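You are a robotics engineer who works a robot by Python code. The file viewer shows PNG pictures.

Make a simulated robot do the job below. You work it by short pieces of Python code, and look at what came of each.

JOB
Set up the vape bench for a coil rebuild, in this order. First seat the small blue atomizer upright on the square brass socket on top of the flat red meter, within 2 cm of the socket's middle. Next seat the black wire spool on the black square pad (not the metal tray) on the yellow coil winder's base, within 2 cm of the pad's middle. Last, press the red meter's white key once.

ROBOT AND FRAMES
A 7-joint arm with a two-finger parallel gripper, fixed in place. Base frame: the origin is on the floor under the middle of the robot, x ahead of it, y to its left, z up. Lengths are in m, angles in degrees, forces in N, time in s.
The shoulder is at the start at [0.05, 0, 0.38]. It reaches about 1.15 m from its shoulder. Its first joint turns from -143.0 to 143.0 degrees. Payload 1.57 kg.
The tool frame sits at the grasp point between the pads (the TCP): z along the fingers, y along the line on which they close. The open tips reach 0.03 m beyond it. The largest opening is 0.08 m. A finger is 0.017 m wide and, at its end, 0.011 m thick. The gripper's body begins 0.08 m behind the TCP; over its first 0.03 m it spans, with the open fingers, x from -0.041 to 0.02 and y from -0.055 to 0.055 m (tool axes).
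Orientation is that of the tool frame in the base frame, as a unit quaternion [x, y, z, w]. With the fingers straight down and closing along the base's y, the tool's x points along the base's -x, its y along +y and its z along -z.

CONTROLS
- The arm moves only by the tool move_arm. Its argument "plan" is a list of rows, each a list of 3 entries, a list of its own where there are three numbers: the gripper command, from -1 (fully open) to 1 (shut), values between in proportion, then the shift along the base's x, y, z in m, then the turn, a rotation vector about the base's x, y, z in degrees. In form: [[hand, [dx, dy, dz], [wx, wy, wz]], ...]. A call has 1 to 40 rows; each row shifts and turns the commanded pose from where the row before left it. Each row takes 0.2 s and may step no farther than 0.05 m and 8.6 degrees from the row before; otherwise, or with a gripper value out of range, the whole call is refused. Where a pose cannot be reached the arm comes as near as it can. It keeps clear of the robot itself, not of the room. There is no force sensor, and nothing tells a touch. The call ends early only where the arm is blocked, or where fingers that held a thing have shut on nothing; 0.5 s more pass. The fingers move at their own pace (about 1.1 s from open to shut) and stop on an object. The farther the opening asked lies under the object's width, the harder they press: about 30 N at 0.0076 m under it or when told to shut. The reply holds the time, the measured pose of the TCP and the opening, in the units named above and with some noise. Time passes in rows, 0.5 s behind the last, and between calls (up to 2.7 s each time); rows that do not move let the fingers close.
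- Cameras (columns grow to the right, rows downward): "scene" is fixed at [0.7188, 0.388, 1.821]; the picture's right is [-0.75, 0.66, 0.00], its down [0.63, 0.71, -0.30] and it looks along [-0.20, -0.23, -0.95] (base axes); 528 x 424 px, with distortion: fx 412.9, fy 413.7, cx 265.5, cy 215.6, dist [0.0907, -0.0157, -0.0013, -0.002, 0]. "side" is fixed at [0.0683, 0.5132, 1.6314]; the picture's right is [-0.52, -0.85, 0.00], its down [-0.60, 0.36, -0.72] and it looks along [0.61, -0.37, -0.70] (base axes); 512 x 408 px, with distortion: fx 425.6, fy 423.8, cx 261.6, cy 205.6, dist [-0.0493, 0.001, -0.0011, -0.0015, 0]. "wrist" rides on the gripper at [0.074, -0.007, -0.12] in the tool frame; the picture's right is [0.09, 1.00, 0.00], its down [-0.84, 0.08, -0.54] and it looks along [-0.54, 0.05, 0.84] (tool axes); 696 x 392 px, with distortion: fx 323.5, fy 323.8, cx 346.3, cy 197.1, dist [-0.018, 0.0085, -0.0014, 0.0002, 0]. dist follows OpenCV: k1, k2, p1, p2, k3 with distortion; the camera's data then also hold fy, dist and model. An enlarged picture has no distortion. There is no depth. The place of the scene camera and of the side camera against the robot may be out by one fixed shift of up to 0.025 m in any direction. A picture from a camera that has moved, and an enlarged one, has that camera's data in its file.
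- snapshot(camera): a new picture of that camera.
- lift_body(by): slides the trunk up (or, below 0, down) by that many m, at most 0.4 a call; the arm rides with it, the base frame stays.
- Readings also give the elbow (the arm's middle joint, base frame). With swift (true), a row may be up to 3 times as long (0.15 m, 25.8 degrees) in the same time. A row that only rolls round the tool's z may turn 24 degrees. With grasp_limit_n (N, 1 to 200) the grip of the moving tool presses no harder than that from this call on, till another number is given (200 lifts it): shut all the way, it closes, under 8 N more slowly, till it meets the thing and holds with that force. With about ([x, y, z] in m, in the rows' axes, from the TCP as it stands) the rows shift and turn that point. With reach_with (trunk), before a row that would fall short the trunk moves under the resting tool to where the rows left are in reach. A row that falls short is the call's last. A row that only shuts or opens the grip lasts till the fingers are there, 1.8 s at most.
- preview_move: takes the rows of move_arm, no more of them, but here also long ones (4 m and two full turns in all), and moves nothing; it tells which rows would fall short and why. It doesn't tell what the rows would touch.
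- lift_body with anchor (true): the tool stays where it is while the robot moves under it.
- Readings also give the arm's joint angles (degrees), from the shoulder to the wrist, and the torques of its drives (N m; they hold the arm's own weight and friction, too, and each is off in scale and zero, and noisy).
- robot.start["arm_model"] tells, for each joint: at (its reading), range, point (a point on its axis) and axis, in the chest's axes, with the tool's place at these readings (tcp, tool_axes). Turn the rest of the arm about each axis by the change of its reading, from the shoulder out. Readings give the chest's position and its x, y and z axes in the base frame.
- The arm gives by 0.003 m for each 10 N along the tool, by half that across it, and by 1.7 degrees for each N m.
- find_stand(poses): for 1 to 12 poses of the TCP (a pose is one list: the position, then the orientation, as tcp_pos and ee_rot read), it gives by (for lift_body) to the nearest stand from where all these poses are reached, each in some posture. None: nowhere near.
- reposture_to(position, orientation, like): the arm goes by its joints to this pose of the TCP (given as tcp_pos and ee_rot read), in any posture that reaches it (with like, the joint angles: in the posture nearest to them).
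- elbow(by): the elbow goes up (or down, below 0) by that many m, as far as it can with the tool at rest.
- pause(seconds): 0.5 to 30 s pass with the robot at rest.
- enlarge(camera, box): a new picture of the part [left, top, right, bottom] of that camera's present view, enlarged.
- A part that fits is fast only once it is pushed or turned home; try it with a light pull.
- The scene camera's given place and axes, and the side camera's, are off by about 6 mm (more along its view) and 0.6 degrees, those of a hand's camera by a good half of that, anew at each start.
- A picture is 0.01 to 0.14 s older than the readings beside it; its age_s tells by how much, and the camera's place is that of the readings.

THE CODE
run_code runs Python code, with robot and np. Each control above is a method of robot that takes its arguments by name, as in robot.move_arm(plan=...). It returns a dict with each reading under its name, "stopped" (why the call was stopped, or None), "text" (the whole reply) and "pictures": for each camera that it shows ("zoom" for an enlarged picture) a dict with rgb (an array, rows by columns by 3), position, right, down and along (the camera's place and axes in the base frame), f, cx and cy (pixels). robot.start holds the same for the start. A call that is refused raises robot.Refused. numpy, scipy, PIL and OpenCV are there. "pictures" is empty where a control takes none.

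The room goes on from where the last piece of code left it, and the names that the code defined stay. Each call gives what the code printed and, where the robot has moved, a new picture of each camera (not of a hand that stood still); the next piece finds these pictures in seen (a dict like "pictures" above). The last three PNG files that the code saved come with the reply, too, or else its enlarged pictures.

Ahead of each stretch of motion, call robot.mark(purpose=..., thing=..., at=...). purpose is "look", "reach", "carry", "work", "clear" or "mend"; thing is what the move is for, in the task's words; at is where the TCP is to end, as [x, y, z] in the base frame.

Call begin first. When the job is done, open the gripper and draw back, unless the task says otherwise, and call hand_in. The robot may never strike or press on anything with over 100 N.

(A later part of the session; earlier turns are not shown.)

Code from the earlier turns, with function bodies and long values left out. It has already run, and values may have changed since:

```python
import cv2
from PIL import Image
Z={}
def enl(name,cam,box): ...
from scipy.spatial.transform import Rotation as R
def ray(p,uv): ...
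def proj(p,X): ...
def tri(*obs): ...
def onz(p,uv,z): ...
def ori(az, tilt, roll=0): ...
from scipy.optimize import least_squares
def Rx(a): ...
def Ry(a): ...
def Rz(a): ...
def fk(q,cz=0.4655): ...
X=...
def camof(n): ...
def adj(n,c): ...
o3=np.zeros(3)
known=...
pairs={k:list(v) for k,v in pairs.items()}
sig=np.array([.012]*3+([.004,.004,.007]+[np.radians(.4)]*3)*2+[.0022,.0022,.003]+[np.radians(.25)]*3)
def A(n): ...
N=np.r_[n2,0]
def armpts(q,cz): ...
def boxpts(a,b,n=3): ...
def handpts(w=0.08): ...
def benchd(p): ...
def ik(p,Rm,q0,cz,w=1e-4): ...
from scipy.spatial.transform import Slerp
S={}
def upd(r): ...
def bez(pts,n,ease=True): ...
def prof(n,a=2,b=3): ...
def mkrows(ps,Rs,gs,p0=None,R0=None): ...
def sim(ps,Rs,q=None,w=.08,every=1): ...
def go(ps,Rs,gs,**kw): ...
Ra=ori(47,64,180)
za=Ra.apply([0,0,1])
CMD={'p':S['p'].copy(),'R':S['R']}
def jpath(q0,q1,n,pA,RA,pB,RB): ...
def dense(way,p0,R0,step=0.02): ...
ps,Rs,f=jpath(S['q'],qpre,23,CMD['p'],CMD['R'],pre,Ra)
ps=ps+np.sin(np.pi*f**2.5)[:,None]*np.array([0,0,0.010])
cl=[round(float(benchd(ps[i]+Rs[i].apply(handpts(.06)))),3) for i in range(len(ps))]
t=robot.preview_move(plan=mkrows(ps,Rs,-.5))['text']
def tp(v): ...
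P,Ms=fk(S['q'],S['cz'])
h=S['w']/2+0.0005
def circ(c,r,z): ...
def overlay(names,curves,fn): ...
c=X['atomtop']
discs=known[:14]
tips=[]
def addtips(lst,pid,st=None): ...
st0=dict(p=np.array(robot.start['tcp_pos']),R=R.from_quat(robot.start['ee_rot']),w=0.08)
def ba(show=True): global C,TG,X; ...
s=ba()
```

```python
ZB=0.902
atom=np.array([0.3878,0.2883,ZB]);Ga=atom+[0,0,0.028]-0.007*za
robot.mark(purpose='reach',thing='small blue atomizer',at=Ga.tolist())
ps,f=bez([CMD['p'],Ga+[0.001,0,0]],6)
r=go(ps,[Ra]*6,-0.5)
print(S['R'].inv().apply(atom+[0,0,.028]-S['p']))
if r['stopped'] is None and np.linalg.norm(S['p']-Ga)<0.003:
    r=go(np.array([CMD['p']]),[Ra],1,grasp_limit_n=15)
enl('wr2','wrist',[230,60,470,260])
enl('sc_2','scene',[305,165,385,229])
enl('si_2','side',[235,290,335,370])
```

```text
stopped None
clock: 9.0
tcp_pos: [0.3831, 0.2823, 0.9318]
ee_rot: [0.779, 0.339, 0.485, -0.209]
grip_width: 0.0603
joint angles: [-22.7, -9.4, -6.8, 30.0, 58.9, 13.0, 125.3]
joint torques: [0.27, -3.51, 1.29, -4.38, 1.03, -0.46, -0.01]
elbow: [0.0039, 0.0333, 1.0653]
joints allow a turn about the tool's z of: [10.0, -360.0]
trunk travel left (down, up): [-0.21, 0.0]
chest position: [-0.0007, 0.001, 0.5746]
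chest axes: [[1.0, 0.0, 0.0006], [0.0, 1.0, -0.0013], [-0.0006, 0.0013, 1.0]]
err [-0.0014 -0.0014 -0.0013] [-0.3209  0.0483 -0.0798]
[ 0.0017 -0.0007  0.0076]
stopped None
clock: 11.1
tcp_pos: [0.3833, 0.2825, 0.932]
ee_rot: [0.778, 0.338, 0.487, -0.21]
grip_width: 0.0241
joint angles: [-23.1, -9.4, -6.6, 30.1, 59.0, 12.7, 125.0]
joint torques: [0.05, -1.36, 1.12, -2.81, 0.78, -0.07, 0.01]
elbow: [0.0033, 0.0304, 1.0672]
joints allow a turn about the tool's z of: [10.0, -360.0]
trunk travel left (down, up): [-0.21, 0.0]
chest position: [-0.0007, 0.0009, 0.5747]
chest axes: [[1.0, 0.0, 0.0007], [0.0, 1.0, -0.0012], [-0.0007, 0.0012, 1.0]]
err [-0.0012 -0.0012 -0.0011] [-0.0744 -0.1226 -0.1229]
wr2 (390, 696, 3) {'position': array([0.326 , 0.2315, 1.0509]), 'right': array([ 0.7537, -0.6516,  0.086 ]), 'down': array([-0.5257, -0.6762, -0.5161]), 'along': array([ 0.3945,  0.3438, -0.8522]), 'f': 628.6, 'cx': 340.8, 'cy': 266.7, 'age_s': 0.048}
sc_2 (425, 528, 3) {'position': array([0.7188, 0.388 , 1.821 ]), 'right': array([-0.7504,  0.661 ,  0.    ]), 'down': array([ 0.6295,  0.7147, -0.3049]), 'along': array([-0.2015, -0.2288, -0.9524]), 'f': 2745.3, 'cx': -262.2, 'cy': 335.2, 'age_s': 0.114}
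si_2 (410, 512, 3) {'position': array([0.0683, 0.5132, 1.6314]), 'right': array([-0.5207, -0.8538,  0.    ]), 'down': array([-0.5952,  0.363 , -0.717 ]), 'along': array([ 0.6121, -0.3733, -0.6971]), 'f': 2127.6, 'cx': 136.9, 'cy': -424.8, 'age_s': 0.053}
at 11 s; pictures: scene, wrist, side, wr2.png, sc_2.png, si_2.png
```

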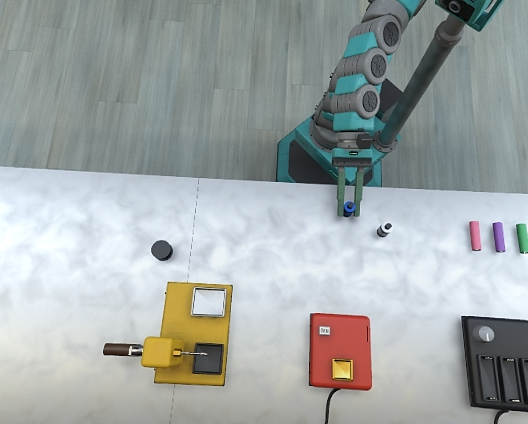

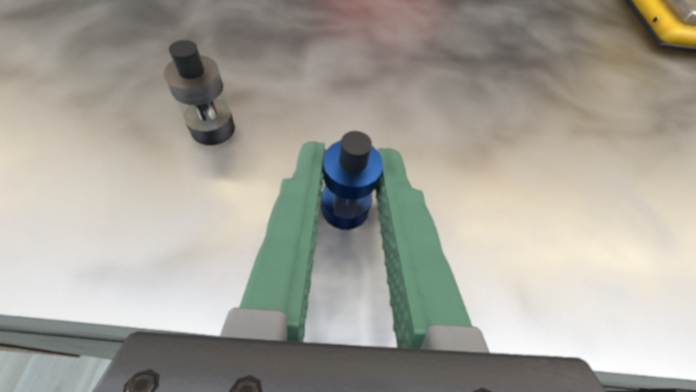

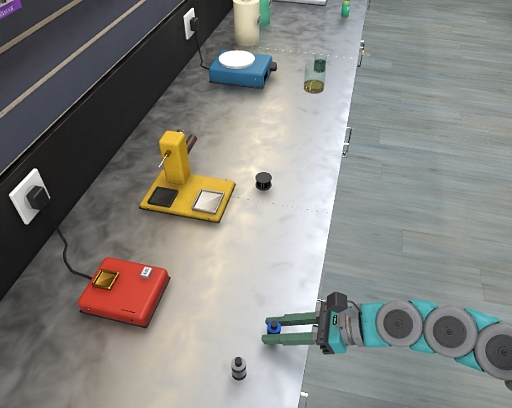

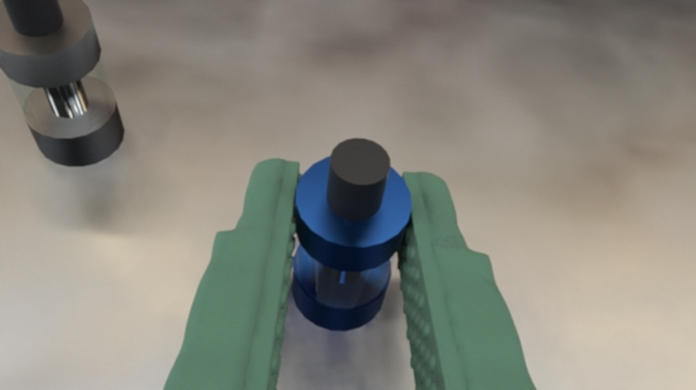

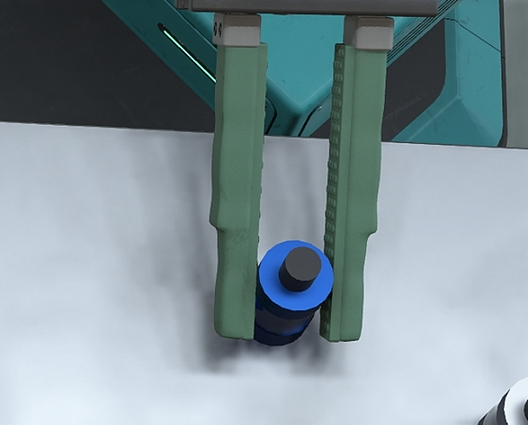

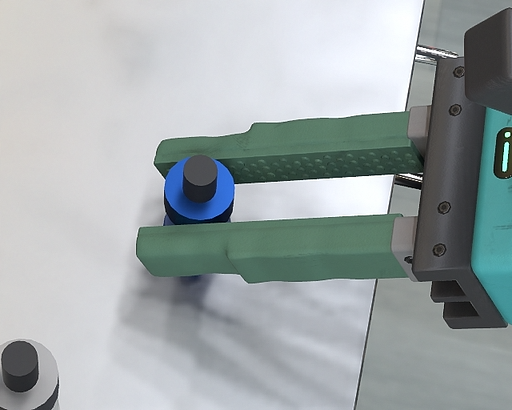

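```python
Z['wr2f']=seen['wrist']
addtips([(1,-1,'wr2',(298,162)),(1,1,'wr2',(404,173)),(1,1,'sc_2',(253,338)),(1,-1,'sc_2',(331,342)),(1,1,'si_2',(154,162)),(1,-1,'si_2',(138,228))],2)
pairs['atomtop']+=[('wr2',(360.5,162))];pairs['greytop']+=[('wr2f',(182.5,48.5))]
s=ba()
atom=X['atomtop']-[0,0,0.0505]
offA=S['R'].inv().apply(atom-S['p']);upA=S['R'].inv().apply([0,0,1]);print(atom,offA)
Rb=ori(53,64,180)
sock=X['socket'].copy()
Gs=sock+[0,0,-0.002]-Rb.apply(offA)
hov=Gs+[0,0,0.025]-0.012*N
ps,f=bez([CMD['p'],CMD['p']+[0,0,0.09],hov-0.14*N+[0,0,0.015],hov],14)
Rs=Slerp([0,1],R.concatenate([CMD['R'],Rb]))(f)
q=sim(ps,Rs,w=.025)
print([(round(float(p@N),3),round(float(p[2]-.03),3)) for p in ps])
t=robot.preview_move(plan=mkrows(ps,Rs,1))['text'];print(t)
if t.startswith('every') and benchd(armpts(q,S['cz']))>0.03:
    robot.mark(purpose='carry',thing='small blue atomizer',at=Gs.tolist())
    r=go(ps,Rs,1)
    enl('wr3','wrist',[230,90,470,270])
    enl('sc_3','scene',[305,330,385,394])
    enl('si_3','side',[70,240,160,312])
```

```text
c/sig [ 0.4 -0.2 -0.8  0.1  1.1  0.3 -0.   0.1 -0.1  0.8 -0.2 -0.1 -0.8 -0.2 -1.3 -0.9  0.1  0.9 -1.3  0.4 -0.7] w 0.04519252859539984 tip [0.0081 0.0009 0.0249] rms 0.6551119113080698 max 3.10309799779958
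atomtop [0.3883 0.2878 0.9528] [[0.2, -0.2], [0.3, 0.0], [0.8, 1.7], [-0.2, 0.6], [0.5, -0.3], [-1.0, -1.4]]
greytop [0.3611 0.375  0.9529] [[0.2, -0.3], [-1.0, -1.1], [0.5, 1.4], [-0.8, 0.0]]
key [0.6139 0.4406 0.9499] [[0.1, 0.2], [0.2, -0.1]]
socket [0.6376 0.5149 0.9477] [[-0.2, -0.3], [-0.3, 0.1]]
spooltop [0.7597 0.0851 0.9279] [[-0.2, -0.4], [-0.5, 0.2]]
pad [0.8228 0.3265 0.9258] [[0.2, 0.4], [0.5, -0.1]]
tray [0.7525 0.2417 0.9293] [[-0.2, -0.3], [-0.3, 0.1]]
mandtip [0.8079 0.3264 1.0281] [[-0.3, -0.6], [-0.8, 0.2]]
mandroot [0.8414 0.2941 1.027 ] [[-0.2, -0.3], [-0.5, 0.1]]
slit1 [0.5418 0.4907 0.941 ] [[-0.1, -0.1], [-0.1, 0.0]]
slit2 [0.5626 0.5121 0.9407] [[0.2, 0.3], [0.3, -0.1]]
screwW [0.8102 0.164  0.9185] [[0.2, 0.3], [0.4, -0.1]]
screwW2 [0.7101 0.2623 0.9164] [[0.1, 0.2], [0.2, -0.1]]
screwW3 [0.8142 0.3689 0.917 ] [[0.3, 0.5], [0.7, -0.2]]
screwM1 [0.5385 0.5005 0.9275] [[-0.2, -0.2], [-0.2, 0.0]]
screwM2 [0.6013 0.5644 0.9279] [[0.2, 0.3], [0.3, -0.0]]
[0.3883 0.2878 0.9023] [-0.0235 -0.      0.0195]
0 [0.3852 0.2843 0.9434] [-22.1  -9.2  -6.7  29.5  58.3  13.4 126.3] 0.0 arm 0.118 hand 0.021
1 [0.391  0.289  0.9627] [-20.   -8.7  -6.9  28.1  57.2  14.6 128.7] 0.0 arm 0.123 hand 0.04
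2 [0.4086 0.3035 0.9838] [-18.   -7.3  -7.5  26.1  57.   15.7 131.2] 0.0 arm 0.122 hand 0.061
3 [0.4305 0.3219 0.9961] [-16.9  -5.7  -7.9  24.4  57.1  16.2 133.1] 0.0 arm 0.119 hand 0.073
4 [0.4536 0.3416 1.0033] [-16.2  -4.1  -8.4  22.8  57.3  16.4 134.9] 0.0 arm 0.118 hand 0.081
5 [0.4771 0.3619 1.0073] [-15.5  -2.5  -9.   21.2  57.4  16.6 136.6] 0.0 arm 0.121 hand 0.085
6 [0.5005 0.3825 1.0092] [-14.7  -0.9  -9.5  19.6  57.4  16.7 138.5] 0.0 arm 0.123 hand 0.086
7 [0.5238 0.4033 1.0096] [-13.7   0.8 -10.2  17.9  57.2  16.9 140.8] 0.0 arm 0.124 hand 0.087
8 [0.5468 0.4244 1.0089] [-12.4   2.5 -10.9  16.   56.6  17.1 143.5] 0.0 arm 0.123 hand 0.086
9 [0.5696 0.4458 1.0072] [-10.7   4.3 -11.8  13.8  55.5  17.4 147. ] 0.0 arm 0.122 hand 0.084
10 [0.5921 0.4674 1.0049] [ -8.8   6.3 -12.7  11.3  53.4  17.8 151.6] 0.0 arm 0.121 hand 0.082
11 [0.6086 0.4838 1.0028] [ -7.3   8.1 -13.4   8.9  50.7  18.3 156. ] 0.0 arm 0.109 hand 0.08
12 [0.6195 0.4949 1.0013] [ -6.5   9.5 -13.8   7.1  47.9  18.8 159.6] 0.0 arm 0.092 hand 0.078
13 [0.6249 0.5005 1.0004] [ -6.2  10.3 -13.9   6.   46.1  19.1 161.6] 0.0 arm 0.083 hand 0.078
[(0.472, 0.913), (0.479, 0.933), (0.502, 0.954), (0.53, 0.966), (0.561, 0.973), (0.591, 0.977), (0.623, 0.979), (0.654, 0.98), (0.685, 0.979), (0.716, 0.977), (0.747, 0.975), (0.771, 0.973), (0.786, 0.971), (0.794, 0.97)]
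every row is in reach
stopped stopped in row 6: the arm was blocked; the commanded pose is now the measured one
clock: 12.6
tcp_pos: [0.4277, 0.3204, 0.9972]
ee_rot: [0.775, 0.349, 0.482, -0.213]
grip_width: 0.0241
joint angles: [-18.0, -5.8, -7.3, 24.3, 53.7, 16.1, 135.3]
joint torques: [0.37, -6.61, 1.49, -8.53, 1.16, -0.29, 0.01]
elbow: [0.0522, 0.0676, 1.0897]
joints allow a turn about the tool's z of: [0.0, -360.0]
trunk travel left (down, up): [-0.21, 0.0]
chest position: [-0.0005, 0.0012, 0.5756]
chest axes: [[1.0, 0.0, 0.0003], [0.0, 1.0, -0.0017], [-0.0003, 0.0017, 1.0]]
stopped in row 6: the arm was blocked; the commanded pose is now the measured one
err [-0.1972 -0.1801 -0.0032] [-0.5405 -0.0225 -4.7383]
wr3 (390, 696, 3) {'position': array([0.3709, 0.2695, 1.1167]), 'right': array([ 0.7727, -0.6287,  0.0877]), 'down': array([-0.5089, -0.696 , -0.5064]), 'along': array([ 0.3794,  0.3466, -0.8578]), 'f': 698.2, 'cx': 340.0, 'cy': 231.4, 'age_s': 0.035}
sc_3 (425, 528, 3) {'position': array([0.7188, 0.388 , 1.821 ]), 'right': array([-0.7504,  0.661 ,  0.    ]), 'down': array([ 0.6295,  0.7147, -0.3049]), 'along': array([-0.2015, -0.2288, -0.9524]), 'f': 2753.6, 'cx': -260.4, 'cy': -749.4, 'age_s': 0.101}
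si_3 (410, 512, 3) {'position': array([0.0683, 0.5132, 1.6314]), 'right': array([-0.5207, -0.8538,  0.    ]), 'down': array([-0.5952,  0.363 , -0.717 ]), 'along': array([ 0.6121, -0.3733, -0.6971]), 'f': 2365.9, 'cx': 1077.7, 'cy': -193.0, 'age_s': 0.107}
at 13 s; pictures: scene, wrist, side, wr3.png, sc_3.png, si_3.png
```

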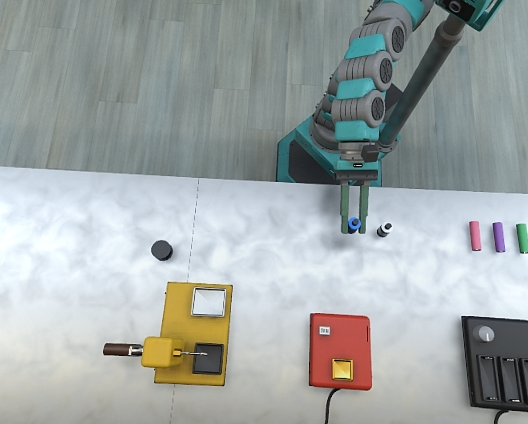

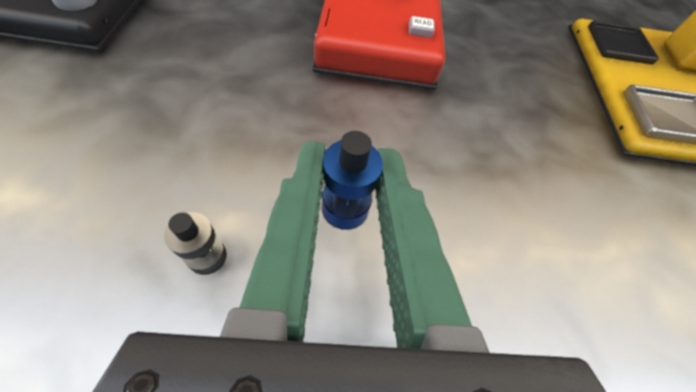

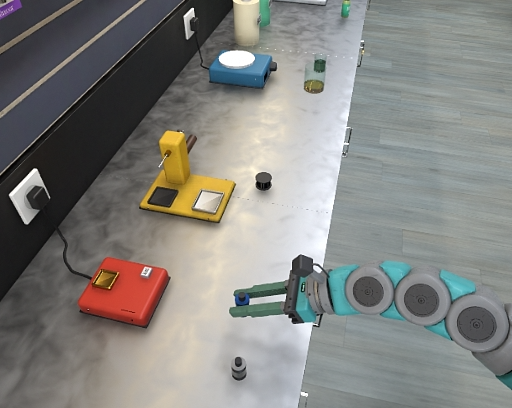

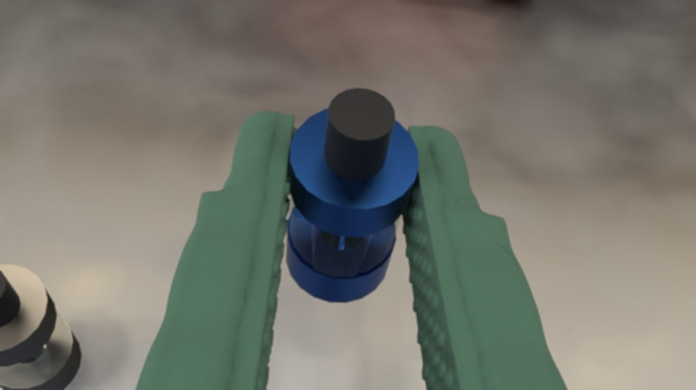

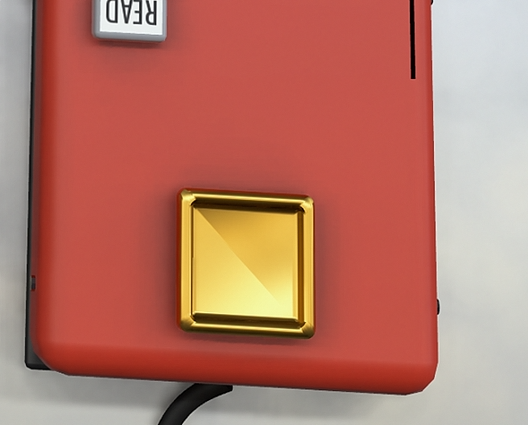

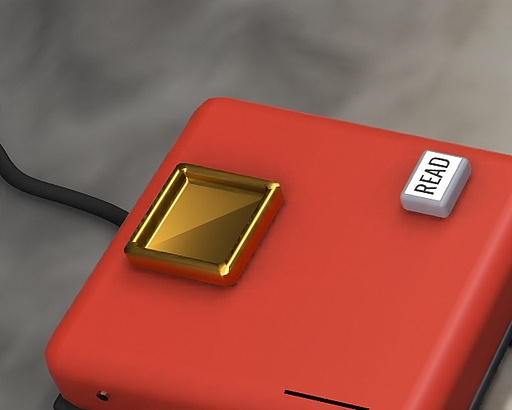

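```python
Z['wr3f']=seen['wrist']
P,Ms=fk(S['q'],S['cz']);print(P);print(benchd(armpts(S['q'],S['cz'])))
enl('wr3m','wrist',[290,0,470,101])
enl('sc_a3','scene',[290,0,510,190])
enl('si_a3','side',[300,230,512,408])
```

```text
[[ 0.0497  0.0004  0.5756]
 [ 0.0428 -0.0018  0.6472]
 [ 0.029  -0.0063  0.7178]
 [ 0.0085 -0.013   0.7865]
 [-0.0146 -0.0109  0.8546]
 [-0.04   -0.0001  0.9211]
 [-0.0363  0.0185  0.9906]
 [-0.0041  0.0416  1.0507]
 [ 0.0509  0.0651  1.0908]
 [ 0.1189  0.0848  1.1038]
 [ 0.1787  0.1021  1.1153]
 [ 0.2432  0.1341  1.1127]
 [ 0.2991  0.1757  1.0946]
 [ 0.3348  0.2157  1.0678]
 [ 0.4272  0.3192  0.9987]]
0.12398192203193077
wr3m (390, 696, 3) {'position': array([0.3709, 0.2695, 1.1167]), 'right': array([ 0.7727, -0.6287,  0.0877]), 'down': array([-0.5089, -0.696 , -0.5064]), 'along': array([ 0.3794,  0.3466, -0.8578]), 'f': 1240.1, 'cx': 218.2, 'cy': 757.7, 'age_s': 0.035}
sc_a3 (425, 528, 3) {'position': array([0.7188, 0.388 , 1.821 ]), 'right': array([-0.7504,  0.661 ,  0.    ]), 'down': array([ 0.6295,  0.7147, -0.3049]), 'along': array([-0.2015, -0.2288, -0.9524]), 'f': 946.9, 'cx': -37.0, 'cy': 481.6, 'age_s': 0.101}
si_a3 (410, 512, 3) {'position': array([0.0683, 0.5132, 1.6314]), 'right': array([-0.5207, -0.8538,  0.    ]), 'down': array([-0.5952,  0.363 , -0.717 ]), 'along': array([ 0.6121, -0.3733, -0.6971]), 'f': 937.6, 'cx': -72.1, 'cy': -54.1, 'age_s': 0.107}
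at 13 s; pictures: wr3m.png, sc_a3.png, si_a3.png
```

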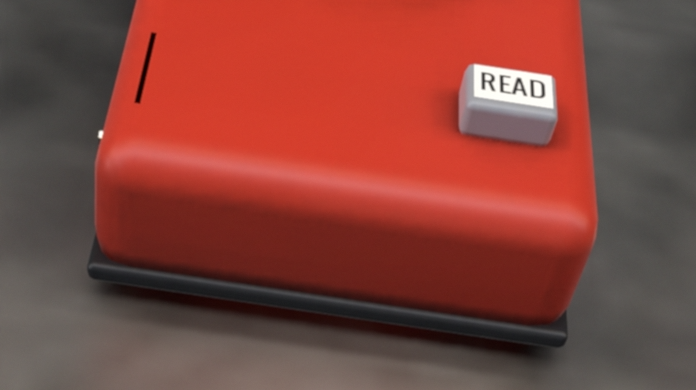

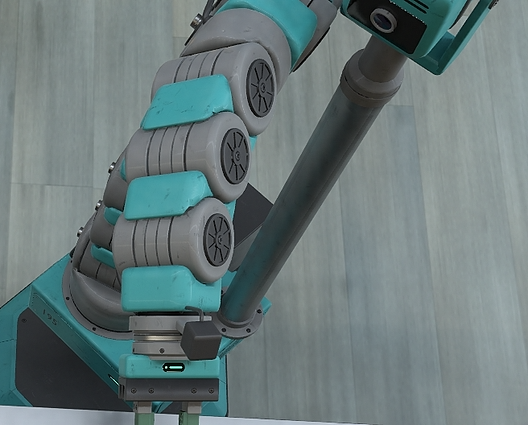

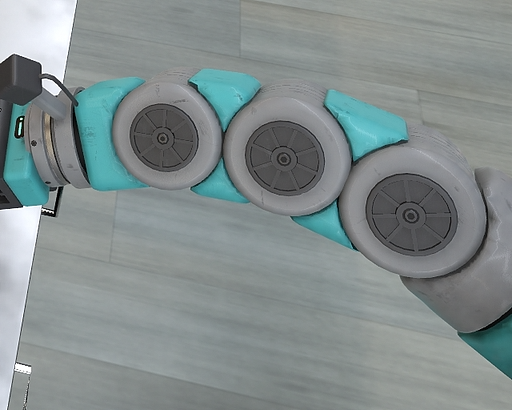

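```python
enl('sc_head','scene',[405,0,515,70])
Z['scene3']=seen['scene']
a=cv2.resize(np.ascontiguousarray(Z['scene0']['rgb'][0:90,400:520]),None,fx=8,fy=8,interpolation=cv2.INTER_CUBIC)
b=cv2.resize(np.ascontiguousarray(Z['scene3']['rgb'][0:90,400:520]),None,fx=8,fy=8,interpolation=cv2.INTER_CUBIC)
Image.fromarray(a).save('h0.png');Image.fromarray(b).save('h1.png')
```

```text
sc_head (425, 528, 3) {'position': array([0.7188, 0.388 , 1.821 ]), 'right': array([-0.7504,  0.661 ,  0.    ]), 'down': array([ 0.6295,  0.7147, -0.3049]), 'along': array([-0.2015, -0.2288, -0.9524]), 'f': 2067.8, 'cx': -679.2, 'cy': 1055.1, 'age_s': 0.101}
at 13 s; pictures: sc_head.png, h0.png, h1.png
```

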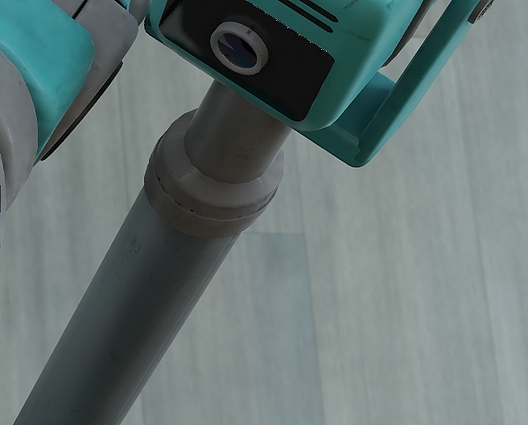

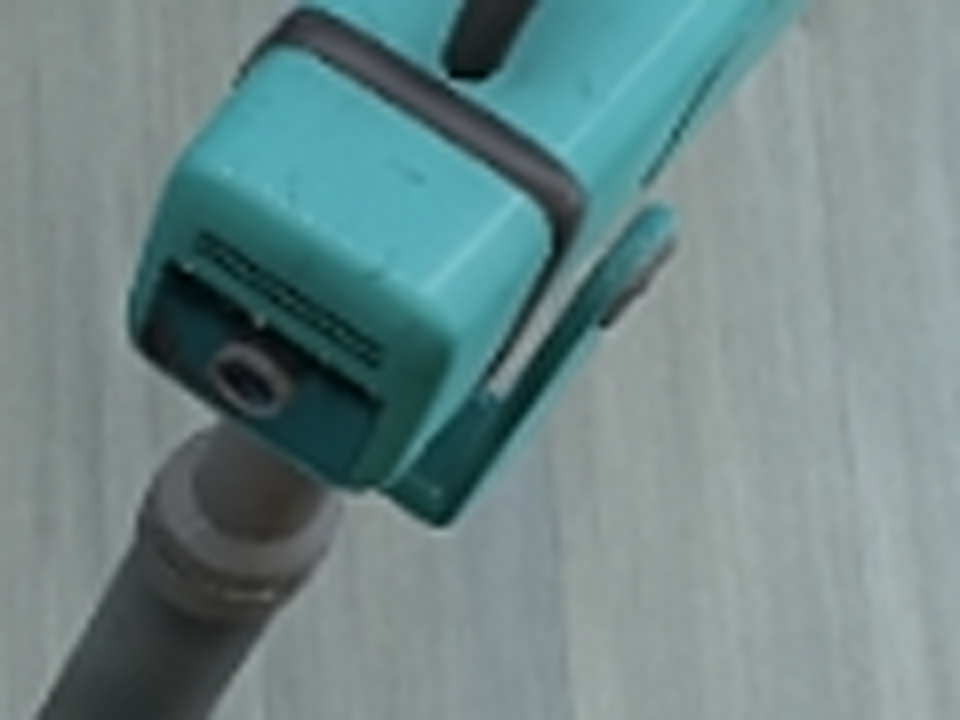

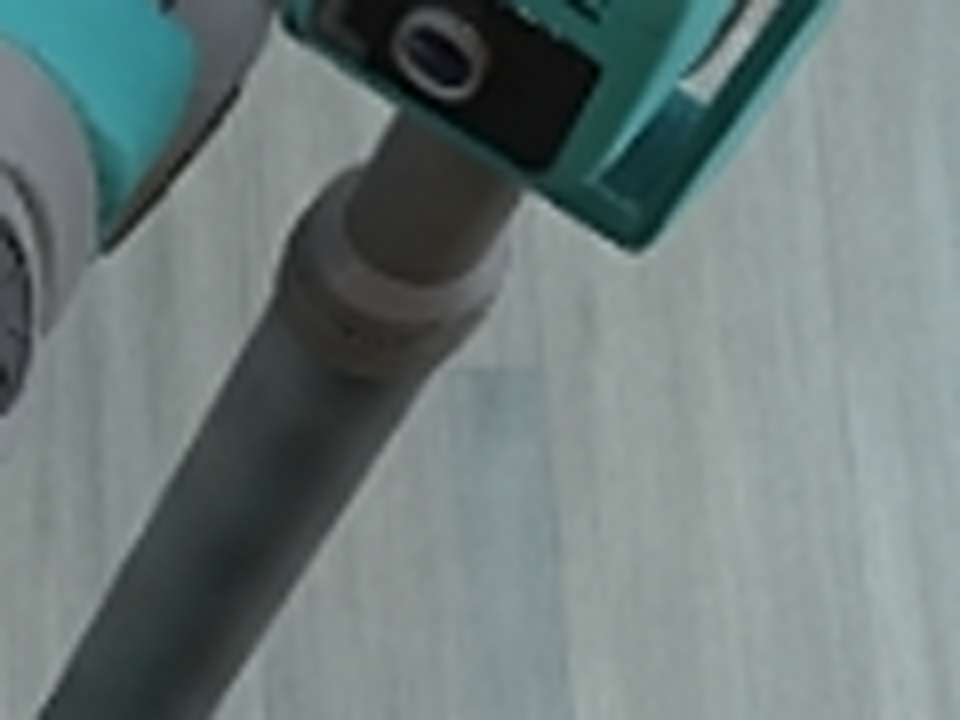

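```python
c0=A('scene0');c0['position']=c0['position']+[0,0,0.11];c1=A('scene3')
def px(u,v):return (400+(u+.5)/8-.5,(v+.5)/8-.5)
H={}
for k,a,b in [('lens',(250,380),(438,57)),('yoke',(440,528),(637,252)),('collar',(255,590),(400,335)),('corner_r',(132,340),(288,32)),('panel',(350,475),(543,172))]:
    H[k],e=tri((c0,px(*a)),(c1,px(*b)));print(k,H[k],e)
print('mast base',tri((c0,(376,157)),(c1,(385,143))))
for z in (0.44,0.46,0.49):print(onz(A('sc_a3'),(238,316),z))
for z in (1.0,1.03,1.06,1.09,1.12,1.15):print(z,'cr',onz(A('sc_head'),(146,28),z),'cl',onz(A('sc_head'),(312,130),z),'lens',onz(A('sc_head'),(238,50),z),'top r',onz(c0,px(175,165),z),'top l',onz(c0,px(450,320),z))
ap=armpts(S['q'],S['cz'])
im=np.ascontiguousarray(Z['sc_head']['rgb']).copy()
for u,v in proj(A('sc_head'),ap):
    if 0<=u<528 and 0<=v<425:cv2.circle(im,(int(u),int(v)),2,(255,0,255),-1)
Image.fromarray(im).save('o.png')
```

```text
lens [0.034  0.1536 1.1465] [0.0007, 0.0007]
yoke [-0.0361  0.2033  1.0709] [0.0009, 0.0009]
collar [-0.0317  0.1642  1.0097] [0.0014, 0.0014]
corner_r [0.0086 0.1071 1.1016] [0.0002, 0.0002]
panel [0.0137 0.1852 1.1204] [0.0003, 0.0003]
mast base (array([-0.02  ,  0.1568,  0.5345]), [0.0011, 0.0011])
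[-0.0809  0.1429  0.44  ]
[-0.0692  0.1465  0.46  ]
[-0.0515  0.1519  0.49  ]
1.0 cr [-0.0959  0.0656  1.    ] cl [-0.1098  0.1591  1.    ] lens [-0.1195  0.1041  1.    ] top r [-0.1405  0.0344  1.    ] top l [-0.1605  0.136   1.    ]
1.03 cr [-0.0654  0.0776  1.03  ] cl [-0.0788  0.1676  1.03  ] lens [-0.0881  0.1147  1.03  ] top r [-0.1122  0.046   1.03  ] top l [-0.1316  0.1442  1.03  ]
1.06 cr [-0.0349  0.0896  1.06  ] cl [-0.0478  0.1761  1.06  ] lens [-0.0567  0.1252  1.06  ] top r [-0.0839  0.0575  1.06  ] top l [-0.1026  0.1525  1.06  ]
1.09 cr [-0.0044  0.1016  1.09  ] cl [-0.0168  0.1846  1.09  ] lens [-0.0254  0.1358  1.09  ] top r [-0.0556  0.0691  1.09  ] top l [-0.0736  0.1607  1.09  ]
1.12 cr [0.0261 0.1135 1.12  ] cl [0.0142 0.1931 1.12  ] lens [0.006  0.1463 1.12  ] top r [-0.0273  0.0806  1.12  ] top l [-0.0447  0.169   1.12  ]
1.15 cr [0.0566 0.1255 1.15  ] cl [0.0452 0.2016 1.15  ] lens [0.0374 0.1568 1.15  ] top r [0.001  0.0922 1.15  ] top l [-0.0157  0.1772  1.15  ]
at 13 s; pictures: o.png
```

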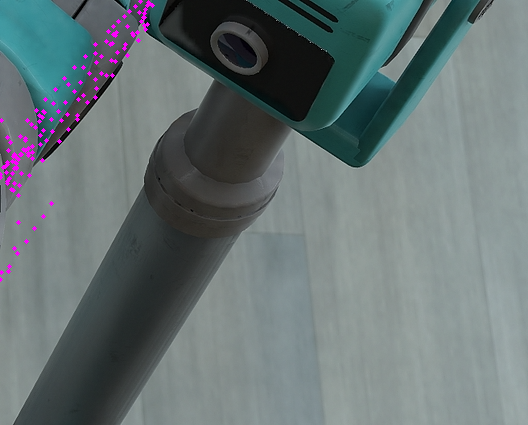

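```python
def boxd(p,a,b):
    a=np.array(a);b=np.array(b);d=np.maximum(a-p,p-b)
    return np.linalg.norm(np.maximum(d,0),axis=1)+np.minimum(d.max(1),0)
headp=np.vstack([boxpts([-.15,.108,1.108],[.025,.2,1.2],12),boxpts([-.075,.092,1.075],[-.025,.215,1.16],6),circ([-.05,.152],.03,1.01),circ([-.05,.152],.025,.9)])
def headd(q):
    P,Ms=fk(q,S['cz']);best=9
    for i in range(13):
        l=np.linalg.norm(P[i+1]-P[i]);x=(headp-P[i])@Ms[i]
        if i in(3,4):x=x[:,[1,0,2]]
        a=np.hypot(x[:,0],x[:,2])-.04;b=abs(x[:,1])-.047
        dc=np.hypot(np.maximum(a,0),np.maximum(b,0))+np.minimum(np.maximum(a,b),0)
        best=min(best,dc.min(),boxd(x,[-.04,-.042,0],[.04,.042,l]).min())
    return round(float(best),4)
for q in ([-10.8,-12.5,-6.7,29.8,59.2,18.1,124.6],[-23.1,-9.4,-6.6,30.1,59.0,12.7,125.0],S['q']):print(headd(np.array(q)))
for tgt,az,seed in [(hov,53,[-40,10,2,10,12,16,160]),(hov,60,[-40,10,4,10,20,16,150]),(ps[7],56,[-38,0,3,20,18,14,152]),(ps[5],54,[-38,-2,3,21,18,14,152]),(ps[4],52,[-38,-3,3,22,18,13,152])]:
    qq,e=ik(tgt,ori(az,64,180),np.array(seed,float),S['cz']);print(tgt,qq.round(1),e)
    for t in (0,.02,.05,.1,.15,.2,.3,.5,.75,1):
        q=S['q']+(qq-S['q'])*t;P,Ms=fk(q,S['cz'])
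        print('  ',t,P[-1],'head',headd(q),'bench',round(benchd(armpts(q,S['cz'])),3),'tilt',round(np.degrees(np.arccos((Ms[-1]@upA)[2])),1))
```

```text
0.0094
0.0126
-0.0048
[0.6249 0.5005 1.0004] [-41.2  10.4   3.3   8.5  13.8  17.8 159.7] 3.157957022047116e-09
   0 [0.4272 0.3192 0.9987] head -0.0048 bench 0.124 tilt 0.5
   0.02 [0.4294 0.3242 1.0003] head -0.0034 bench 0.124 tilt 0.6
   0.05 [0.4328 0.3316 1.0027] head -0.0013 bench 0.124 tilt 0.8
   0.1 [0.4388 0.3435 1.0065] head 0.0052 bench 0.125 tilt 1.0
   0.15 [0.4453 0.355  1.0101] head 0.0129 bench 0.128 tilt 1.2
   0.2 [0.4522 0.3662 1.0135] head 0.0193 bench 0.131 tilt 1.3
   0.3 [0.4675 0.3875 1.0193] head 0.0311 bench 0.137 tilt 1.4
   0.5 [0.5043 0.4261 1.0259] head 0.0687 bench 0.144 tilt 1.1
   0.75 [0.5609 0.4674 1.0216] head 0.1205 bench 0.14 tilt 0.4
   1 [0.6249 0.5005 1.0004] head 0.1323 bench 0.114 tilt 0.1
[0.6249 0.5005 1.0004] [-40.5  11.3   4.7   7.2  21.3  19.9 150.3] 7.325348970632312e-09
   0 [0.4272 0.3192 0.9987] head -0.0048 bench 0.124 tilt 0.5
   0.02 [0.4291 0.325  1.0009] head -0.0032 bench 0.124 tilt 0.6
   0.05 [0.4319 0.3334 1.004 ] head -0.0007 bench 0.125 tilt 0.7
   0.1 [0.437  0.3468 1.0091] head 0.0066 bench 0.127 tilt 0.8
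   0.15 [0.4426 0.3597 1.0139] head 0.0149 bench 0.13 tilt 0.8
   0.2 [0.4487 0.3719 1.0184] head 0.0221 bench 0.134 tilt 0.8
   0.3 [0.4628 0.3945 1.0261] head 0.0349 bench 0.142 tilt 0.7
   0.5 [0.4986 0.4336 1.0348] head 0.0779 bench 0.15 tilt 0.2
   0.75 [0.557  0.4723 1.0287] head 0.1251 bench 0.143 tilt 0.4
   1 [0.6249 0.5005 1.0004] head 0.1391 bench 0.103 tilt 0.1
[0.5238 0.4033 1.0096] [-38.2   1.9   4.7  17.7  17.8  14.8 150.1] 8.376719366347923e-09
   0 [0.4272 0.3192 0.9987] head -0.0048 bench 0.124 tilt 0.5
   0.02 [0.428  0.3214 0.9994] head -0.0028 bench 0.124 tilt 0.6
   0.05 [0.4291 0.3246 1.0003] head -0.0001 bench 0.124 tilt 0.7
   0.1 [0.4313 0.3299 1.0019] head 0.0036 bench 0.124 tilt 0.8
   0.15 [0.4338 0.3349 1.0035] head 0.0092 bench 0.124 tilt 0.9
   0.2 [0.4366 0.3398 1.0051] head 0.0149 bench 0.124 tilt 1.0
   0.3 [0.4431 0.3492 1.0081] head 0.0268 bench 0.126 tilt 1.0
   0.5 [0.46   0.3664 1.0129] head 0.0482 bench 0.13 tilt 0.9
   0.75 [0.4883 0.3858 1.0147] head 0.0739 bench 0.131 tilt 0.4
   1 [0.5238 0.4033 1.0096] head 0.1015 bench 0.126 tilt 0.1
[0.4771 0.3619 1.0073] [-36.3  -1.6   4.2  21.1  17.4  13.6 151.4] 1.2682703811631444e-09
   0 [0.4272 0.3192 0.9987] head -0.0048 bench 0.124 tilt 0.5
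   0.02 [0.4275 0.3202 0.999 ] head -0.0028 bench 0.124 tilt 0.6
   0.05 [0.4279 0.3215 0.9994] head -0.001 bench 0.124 tilt 0.7
   0.1 [0.4287 0.3238 1.0001] head 0.0036 bench 0.124 tilt 0.8
   0.15 [0.4297 0.326  1.0009] head 0.0088 bench 0.124 tilt 0.9
   0.2 [0.431  0.3281 1.0016] head 0.0137 bench 0.125 tilt 0.9
   0.3 [0.434  0.3324 1.0031] head 0.0239 bench 0.125 tilt 1.0
   0.5 [0.4426 0.3406 1.0058] head 0.0449 bench 0.125 tilt 1.0
   0.75 [0.4577 0.3509 1.0079] head 0.0701 bench 0.125 tilt 0.6
   1 [0.4771 0.3619 1.0073] head 0.0935 bench 0.124 tilt 0.1
[0.4536 0.3416 1.0033] [-35.1  -3.4   3.3  22.7  17.8  12.9 152.9] 6.305060826126514e-09
   0 [0.4272 0.3192 0.9987] head -0.0048 bench 0.124 tilt 0.5
   0.02 [0.4273 0.3195 0.9988] head -0.0029 bench 0.124 tilt 0.6
   0.05 [0.4273 0.32   0.9989] head -0.0013 bench 0.124 tilt 0.7
   0.1 [0.4276 0.3208 0.9991] head 0.0031 bench 0.124 tilt 0.8
   0.15 [0.4279 0.3215 0.9993] head 0.008 bench 0.125 tilt 0.9
   0.2 [0.4285 0.3223 0.9996] head 0.0121 bench 0.125 tilt 1.0
   0.3 [0.4299 0.324  1.0002] head 0.0215 bench 0.125 tilt 1.1
   0.5 [0.4344 0.3278 1.0014] head 0.0408 bench 0.124 tilt 1.1
   0.75 [0.4428 0.3338 1.0027] head 0.0643 bench 0.123 tilt 0.7
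   1 [0.4536 0.3416 1.0033] head 0.0855 bench 0.121 tilt 0.1
at 13 s; pictures: none, as the robot has not moved
```

```python
tgt=np.array([0.531,0.405,1.008]);Rb=ori(54,64,180)
qq,e=ik(tgt,Rb,np.array([-39,2,4,18,15,14,154.]),S['cz']);print(qq)
robot.mark(purpose='mend',thing='small blue atomizer',at=tgt.tolist())
r=robot.reposture_to(position=tgt.tolist(),orientation=Rb.as_quat().tolist(),like=qq.tolist());upd(r)
CMD.update(p=tgt,R=Rb)
enl('wr4m','wrist',[290,10,530,145])
enl('wr4','wrist',[230,90,470,270])
enl('si_4','side',[90,240,200,328])
```

```text
[-38.9611   2.0689   4.6066  17.6005  14.9195  14.3198 153.4917]
stopped the arm was blocked (arm near the robot's body); the commanded pose is now the measured one
clock: 13.3
tcp_pos: [0.4278, 0.3204, 0.997]
ee_rot: [0.775, 0.349, 0.482, -0.213]
grip_width: 0.0241
joint angles: [-18.0, -5.8, -7.3, 24.3, 53.7, 16.1, 135.3]
joint torques: [0.56, -6.06, 2.54, -5.75, 1.06, -0.98, -0.04]
elbow: [0.0522, 0.0676, 1.0897]
trunk travel left (down, up): [-0.21, 0.0]
chest position: [-0.0001, 0.0007, 0.5745]
chest axes: [[1.0, 0.0, 0.0002], [0.0, 1.0, -0.0016], [-0.0002, 0.0016, 1.0]]
stopped: the arm was blocked (arm near the robot's body); the commanded pose is now the measured one
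wr4m (390, 696, 3) {'position': array([0.3711, 0.2697, 1.1166]), 'right': array([ 0.7728, -0.6286,  0.0878]), 'down': array([-0.5089, -0.6962, -0.5061]), 'along': array([ 0.3793,  0.3465, -0.8579]), 'f': 928.0, 'cx': 163.8, 'cy': 538.7, 'age_s': 0.038}
wr4 (390, 696, 3) {'position': array([0.3711, 0.2697, 1.1166]), 'right': array([ 0.7728, -0.6286,  0.0878]), 'down': array([-0.5089, -0.6962, -0.5061]), 'along': array([ 0.3793,  0.3465, -0.8579]), 'f': 698.2, 'cx': 340.0, 'cy': 231.4, 'age_s': 0.038}
si_4 (410, 512, 3) {'position': array([0.0683, 0.5132, 1.6314]), 'right': array([-0.5207, -0.8538,  0.    ]), 'down': array([-0.5952,  0.363 , -0.717 ]), 'along': array([ 0.6121, -0.3733, -0.6971]), 'f': 1940.2, 'cx': 791.8, 'cy': -157.9, 'age_s': 0.11}
at 13 s; pictures: scene, wrist, side, wr4m.png, wr4.png, si_4.png
```

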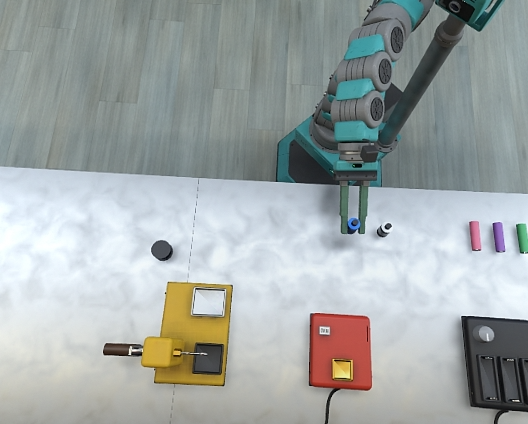

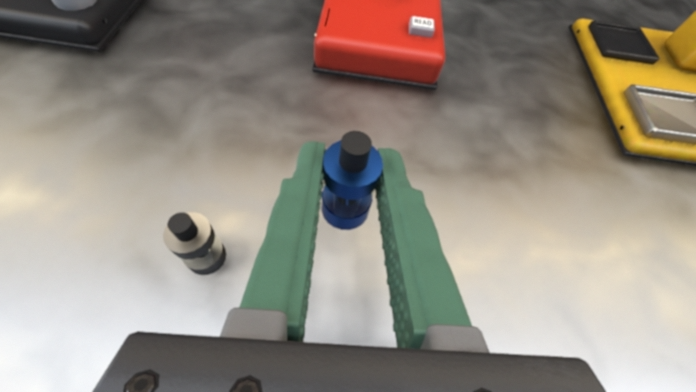

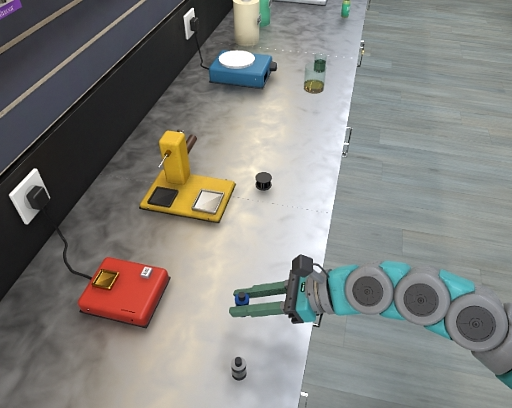

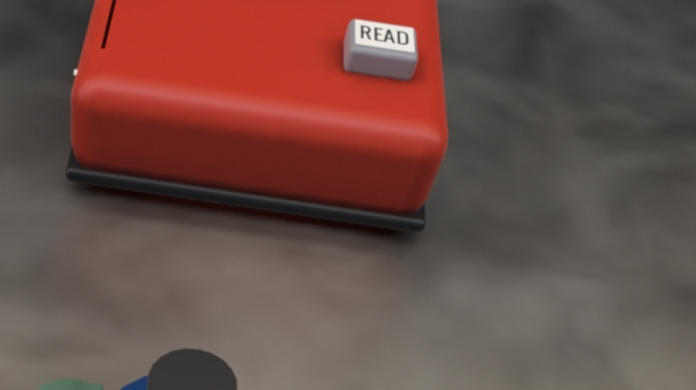

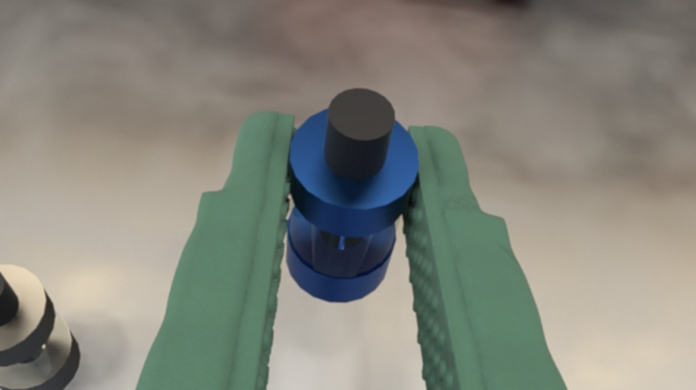

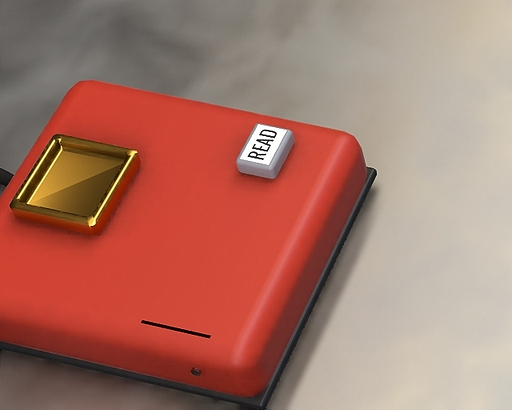

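```python
CMD.update(p=S['p'].copy(),R=S['R'])
q0=S['q'].copy()
def linkd(q):
    P,Ms=fk(q,S['cz']);out=[]
    for i in range(5,10):
        l=np.linalg.norm(P[i+1]-P[i]);x=(headp-P[i])@Ms[i]
        d=boxd(x,[-.03,-.03,-.03],[.03,.03,l]);out.append([d[:1728].min(),d[1728:1944].min(),d[1944:].min()])
    return np.array(out)
print(linkd(q0))
def rep(name,q1):
    dq=(q1-q0)*0.01;P0,_=fk(q0,S['cz']);P1,_=fk(q0+dq,S['cz'])
    print(name,q1.round(1));print(np.hstack([(P1-P0)[5:10]*100,(linkd(q0+dq)-linkd(q0))*100]).round(3))
rep('tried',qq)
for d,az,seed in [([0,0,0],48.3,[-33,-5,0,24,22,12,155]),([.04,-.03,0],50,[-22,-4,3,23,24,14,150]),([.06,-.01,-.01],52,[-27,-3,3,23,24,14,150]),([0,-.04,0],48.3,q0),([.03,-.04,-.01],50,q0),([.04,-.02,-.01],54,q0)]:
    q1,e=ik(S['p']+d,ori(az,64,180),np.array(seed,float),S['cz']);rep(str((d,az)),q1)
```

```text
[[0.1398 0.1031 0.0798]
 [0.065  0.0304 0.065 ]
 [0.013  0.0171 0.065 ]
 [0.0121 0.0338 0.0822]
 [0.0552 0.1045 0.1333]]
tried [-39.    2.1   4.6  17.6  14.9  14.3 153.5]
[[ 0.119 -0.04   0.04  -0.022 -0.021  0.049]
 [ 0.137 -0.057  0.044  0.009  0.025  0.102]
 [ 0.142 -0.058  0.041  0.067  0.118  0.102]
 [ 0.136 -0.04   0.039  0.095  0.12   0.125]
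 [ 0.125 -0.003  0.041  0.112  0.111  0.106]]
([0, 0, 0], 48.3) [-33.4  -5.3   1.1  24.5  20.1  12.3 155.4]
[[ 0.014 -0.052  0.008  0.015  0.015  0.053]
 [ 0.015 -0.068  0.012  0.035  0.055  0.077]
 [ 0.014 -0.073  0.015  0.073  0.078  0.077]
 [ 0.011 -0.063  0.014  0.077  0.005  0.05 ]
 [ 0.005 -0.043  0.011 -0.    -0.003  0.01 ]]
([0.04, -0.03, 0], 50) [-27.1  -4.2   4.2  23.5  23.2  13.5 144.8]
[[ 0.033 -0.048  0.015  0.004  0.005  0.055]
 [ 0.041 -0.071  0.021  0.031  0.053  0.093]
 [ 0.045 -0.082  0.023  0.092  0.101  0.093]
 [ 0.045 -0.081  0.022  0.105  0.041  0.083]
 [ 0.041 -0.065  0.019  0.036  0.034  0.051]]
([0.06, -0.01, -0.01], 52) [-29.5  -2.8   5.4  23.   21.7  13.  143.5]
[[ 0.053 -0.05   0.021 -0.001  0.     0.059]
 [ 0.064 -0.074  0.027  0.029  0.052  0.103]
 [ 0.07  -0.085  0.028  0.096  0.115  0.103]
 [ 0.071 -0.08   0.025  0.113  0.066  0.1  ]
 [ 0.066 -0.061  0.019  0.06   0.057  0.069]]
([0, -0.04, 0], 48.3) [-15.4  -6.5  -3.9  25.2  50.   16.1 131.9]
[[-0.007 -0.011 -0.     0.004  0.004  0.014]
 [-0.006 -0.02   0.002  0.011  0.018  0.023]
 [-0.004 -0.027  0.004  0.033  0.026  0.023]
 [-0.002 -0.033  0.004  0.034  0.     0.019]
 [-0.001 -0.036  0.002  0.     0.     0.011]]
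([0.03, -0.04, -0.01], 50) [-14.8  -5.1  -2.   24.8  49.6  15.8 127.7]
[[ 0.015 -0.01   0.007 -0.004 -0.004  0.017]
 [ 0.022 -0.021  0.009  0.007  0.014  0.035]
 [ 0.028 -0.03   0.009  0.04   0.043  0.035]
 [ 0.033 -0.037  0.007  0.049  0.035  0.042]
 [ 0.035 -0.039  0.001  0.035  0.034  0.039]]
([0.04, -0.02, -0.01], 54) [-16.2  -3.8  -1.2  23.8  49.8  16.3 125.5]
[[ 0.033 -0.01   0.013 -0.01  -0.01   0.017]
 [ 0.044 -0.021  0.015  0.004  0.01   0.041]
 [ 0.052 -0.029  0.014  0.04   0.052  0.041]
 [ 0.056 -0.034  0.01   0.054  0.057  0.057]
 [ 0.057 -0.033  0.004  0.056  0.055  0.056]]
at 13 s; pictures: none, as the robot has not moved
```

```python
tgt=np.array([0.548,0.398,1.005]);Rb=ori(54,64,180)
ps,f=bez([CMD['p'],CMD['p']+[0.03,-0.04,0],tgt+[-0.045,-0.07,0],tgt],10)
Rs=Slerp([0,1],R.concatenate([CMD['R'],Rb]))(f)
q=S['q'];hd=[headd(q)]
for i in range(len(ps)):
    q,e=ik(ps[i],Rs[i],q,S['cz']);hd.append(headd(q));print(ps[i],q.round(1),hd[-1])
t=robot.preview_move(plan=mkrows(ps,Rs,1))['text'];print(t)
if t.startswith('every') and np.all(np.diff(hd)[:6]>0):
    robot.mark(purpose='mend',thing='small blue atomizer',at=tgt.tolist())
    r=go(ps,Rs,1)
    enl('wr4m','wrist',[280,10,520,145])
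    enl('wr4','wrist',[230,90,470,270])
    enl('si_4','side',[90,235,210,331])
```

```text
[0.4327 0.3148 0.9971] [-17.6  -5.6  -6.7  24.3  53.2  16.  134.3] 0.0007
[0.4451 0.307  0.9977] [-16.7  -5.1  -5.2  24.   51.5  16.1 133.1] 0.0136
[0.4667 0.3087 0.9995] [-15.9  -4.   -4.4  23.2  50.8  16.2 132.1] 0.0263
[0.4855 0.3205 1.0013] [-15.6  -2.8  -4.5  22.2  51.4  16.4 132. ] 0.0298
[0.5015 0.3357 1.0028] [-15.8  -1.6  -4.8  21.1  51.7  16.5 132.7] 0.035
[0.516  0.3526 1.0039] [-16.1  -0.5  -5.2  20.1  51.8  16.6 133.8] 0.0458
[0.5293 0.3704 1.0046] [-16.4   0.7  -5.6  18.9  51.7  16.7 135.1] 0.0605
[0.5388 0.3841 1.0049] [-16.7   1.5  -5.9  18.1  51.5  16.8 136.2] 0.073
[0.545  0.3933 1.005 ] [-16.8   2.1  -6.1  17.5  51.4  16.9 137.1] 0.0815
[0.548 0.398 1.005] [-16.8   2.4  -6.2  17.2  51.4  16.9 137.5] 0.086
every row is in reach
stopped None
clock: 16.4
tcp_pos: [0.5464, 0.3973, 1.0064]
ee_rot: [0.755, 0.385, 0.474, -0.239]
grip_width: 0.0241
joint angles: [-15.6, 2.2, -6.8, 17.2, 53.1, 17.1, 136.8]
joint torques: [0.51, -11.41, 3.59, -5.63, 1.13, -1.0, 0.0]
elbow: [0.1953, 0.1077, 1.0847]
joints allow a turn about the tool's z of: [40.0, -350.0]
trunk travel left (down, up): [-0.21, 0.0]
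chest position: [-0.0003, 0.0012, 0.5753]
chest axes: [[1.0, 0.0, -0.0008], [0.0, 1.0, -0.002], [0.0008, 0.002, 1.0]]
err [-0.0016 -0.0007  0.0014] [-0.0382 -0.262  -0.1094]
wr4m (390, 696, 3) {'position': array([0.4974, 0.3405, 1.1251]), 'right': array([ 0.8282, -0.554 ,  0.0853]), 'down': array([-0.4397, -0.7364, -0.5143]), 'along': array([ 0.3476,  0.3884, -0.8534]), 'f': 928.0, 'cx': 192.8, 'cy': 538.7, 'age_s': 0.05}
wr4 (390, 696, 3) {'position': array([0.4974, 0.3405, 1.1251]), 'right': array([ 0.8282, -0.554 ,  0.0853]), 'down': array([-0.4397, -0.7364, -0.5143]), 'along': array([ 0.3476,  0.3884, -0.8534]), 'f': 698.2, 'cx': 340.0, 'cy': 231.4, 'age_s': 0.05}
si_4 (410, 512, 3) {'position': array([0.0683, 0.5132, 1.6314]), 'right': array([-0.5207, -0.8538,  0.    ]), 'down': array([-0.5952,  0.363 , -0.717 ]), 'along': array([ 0.6121, -0.3733, -0.6971]), 'f': 1778.5, 'cx': 726.4, 'cy': -123.6, 'age_s': 0.088}
at 16 s; pictures: scene, wrist, side, wr4m.png, wr4.png, si_4.png
```

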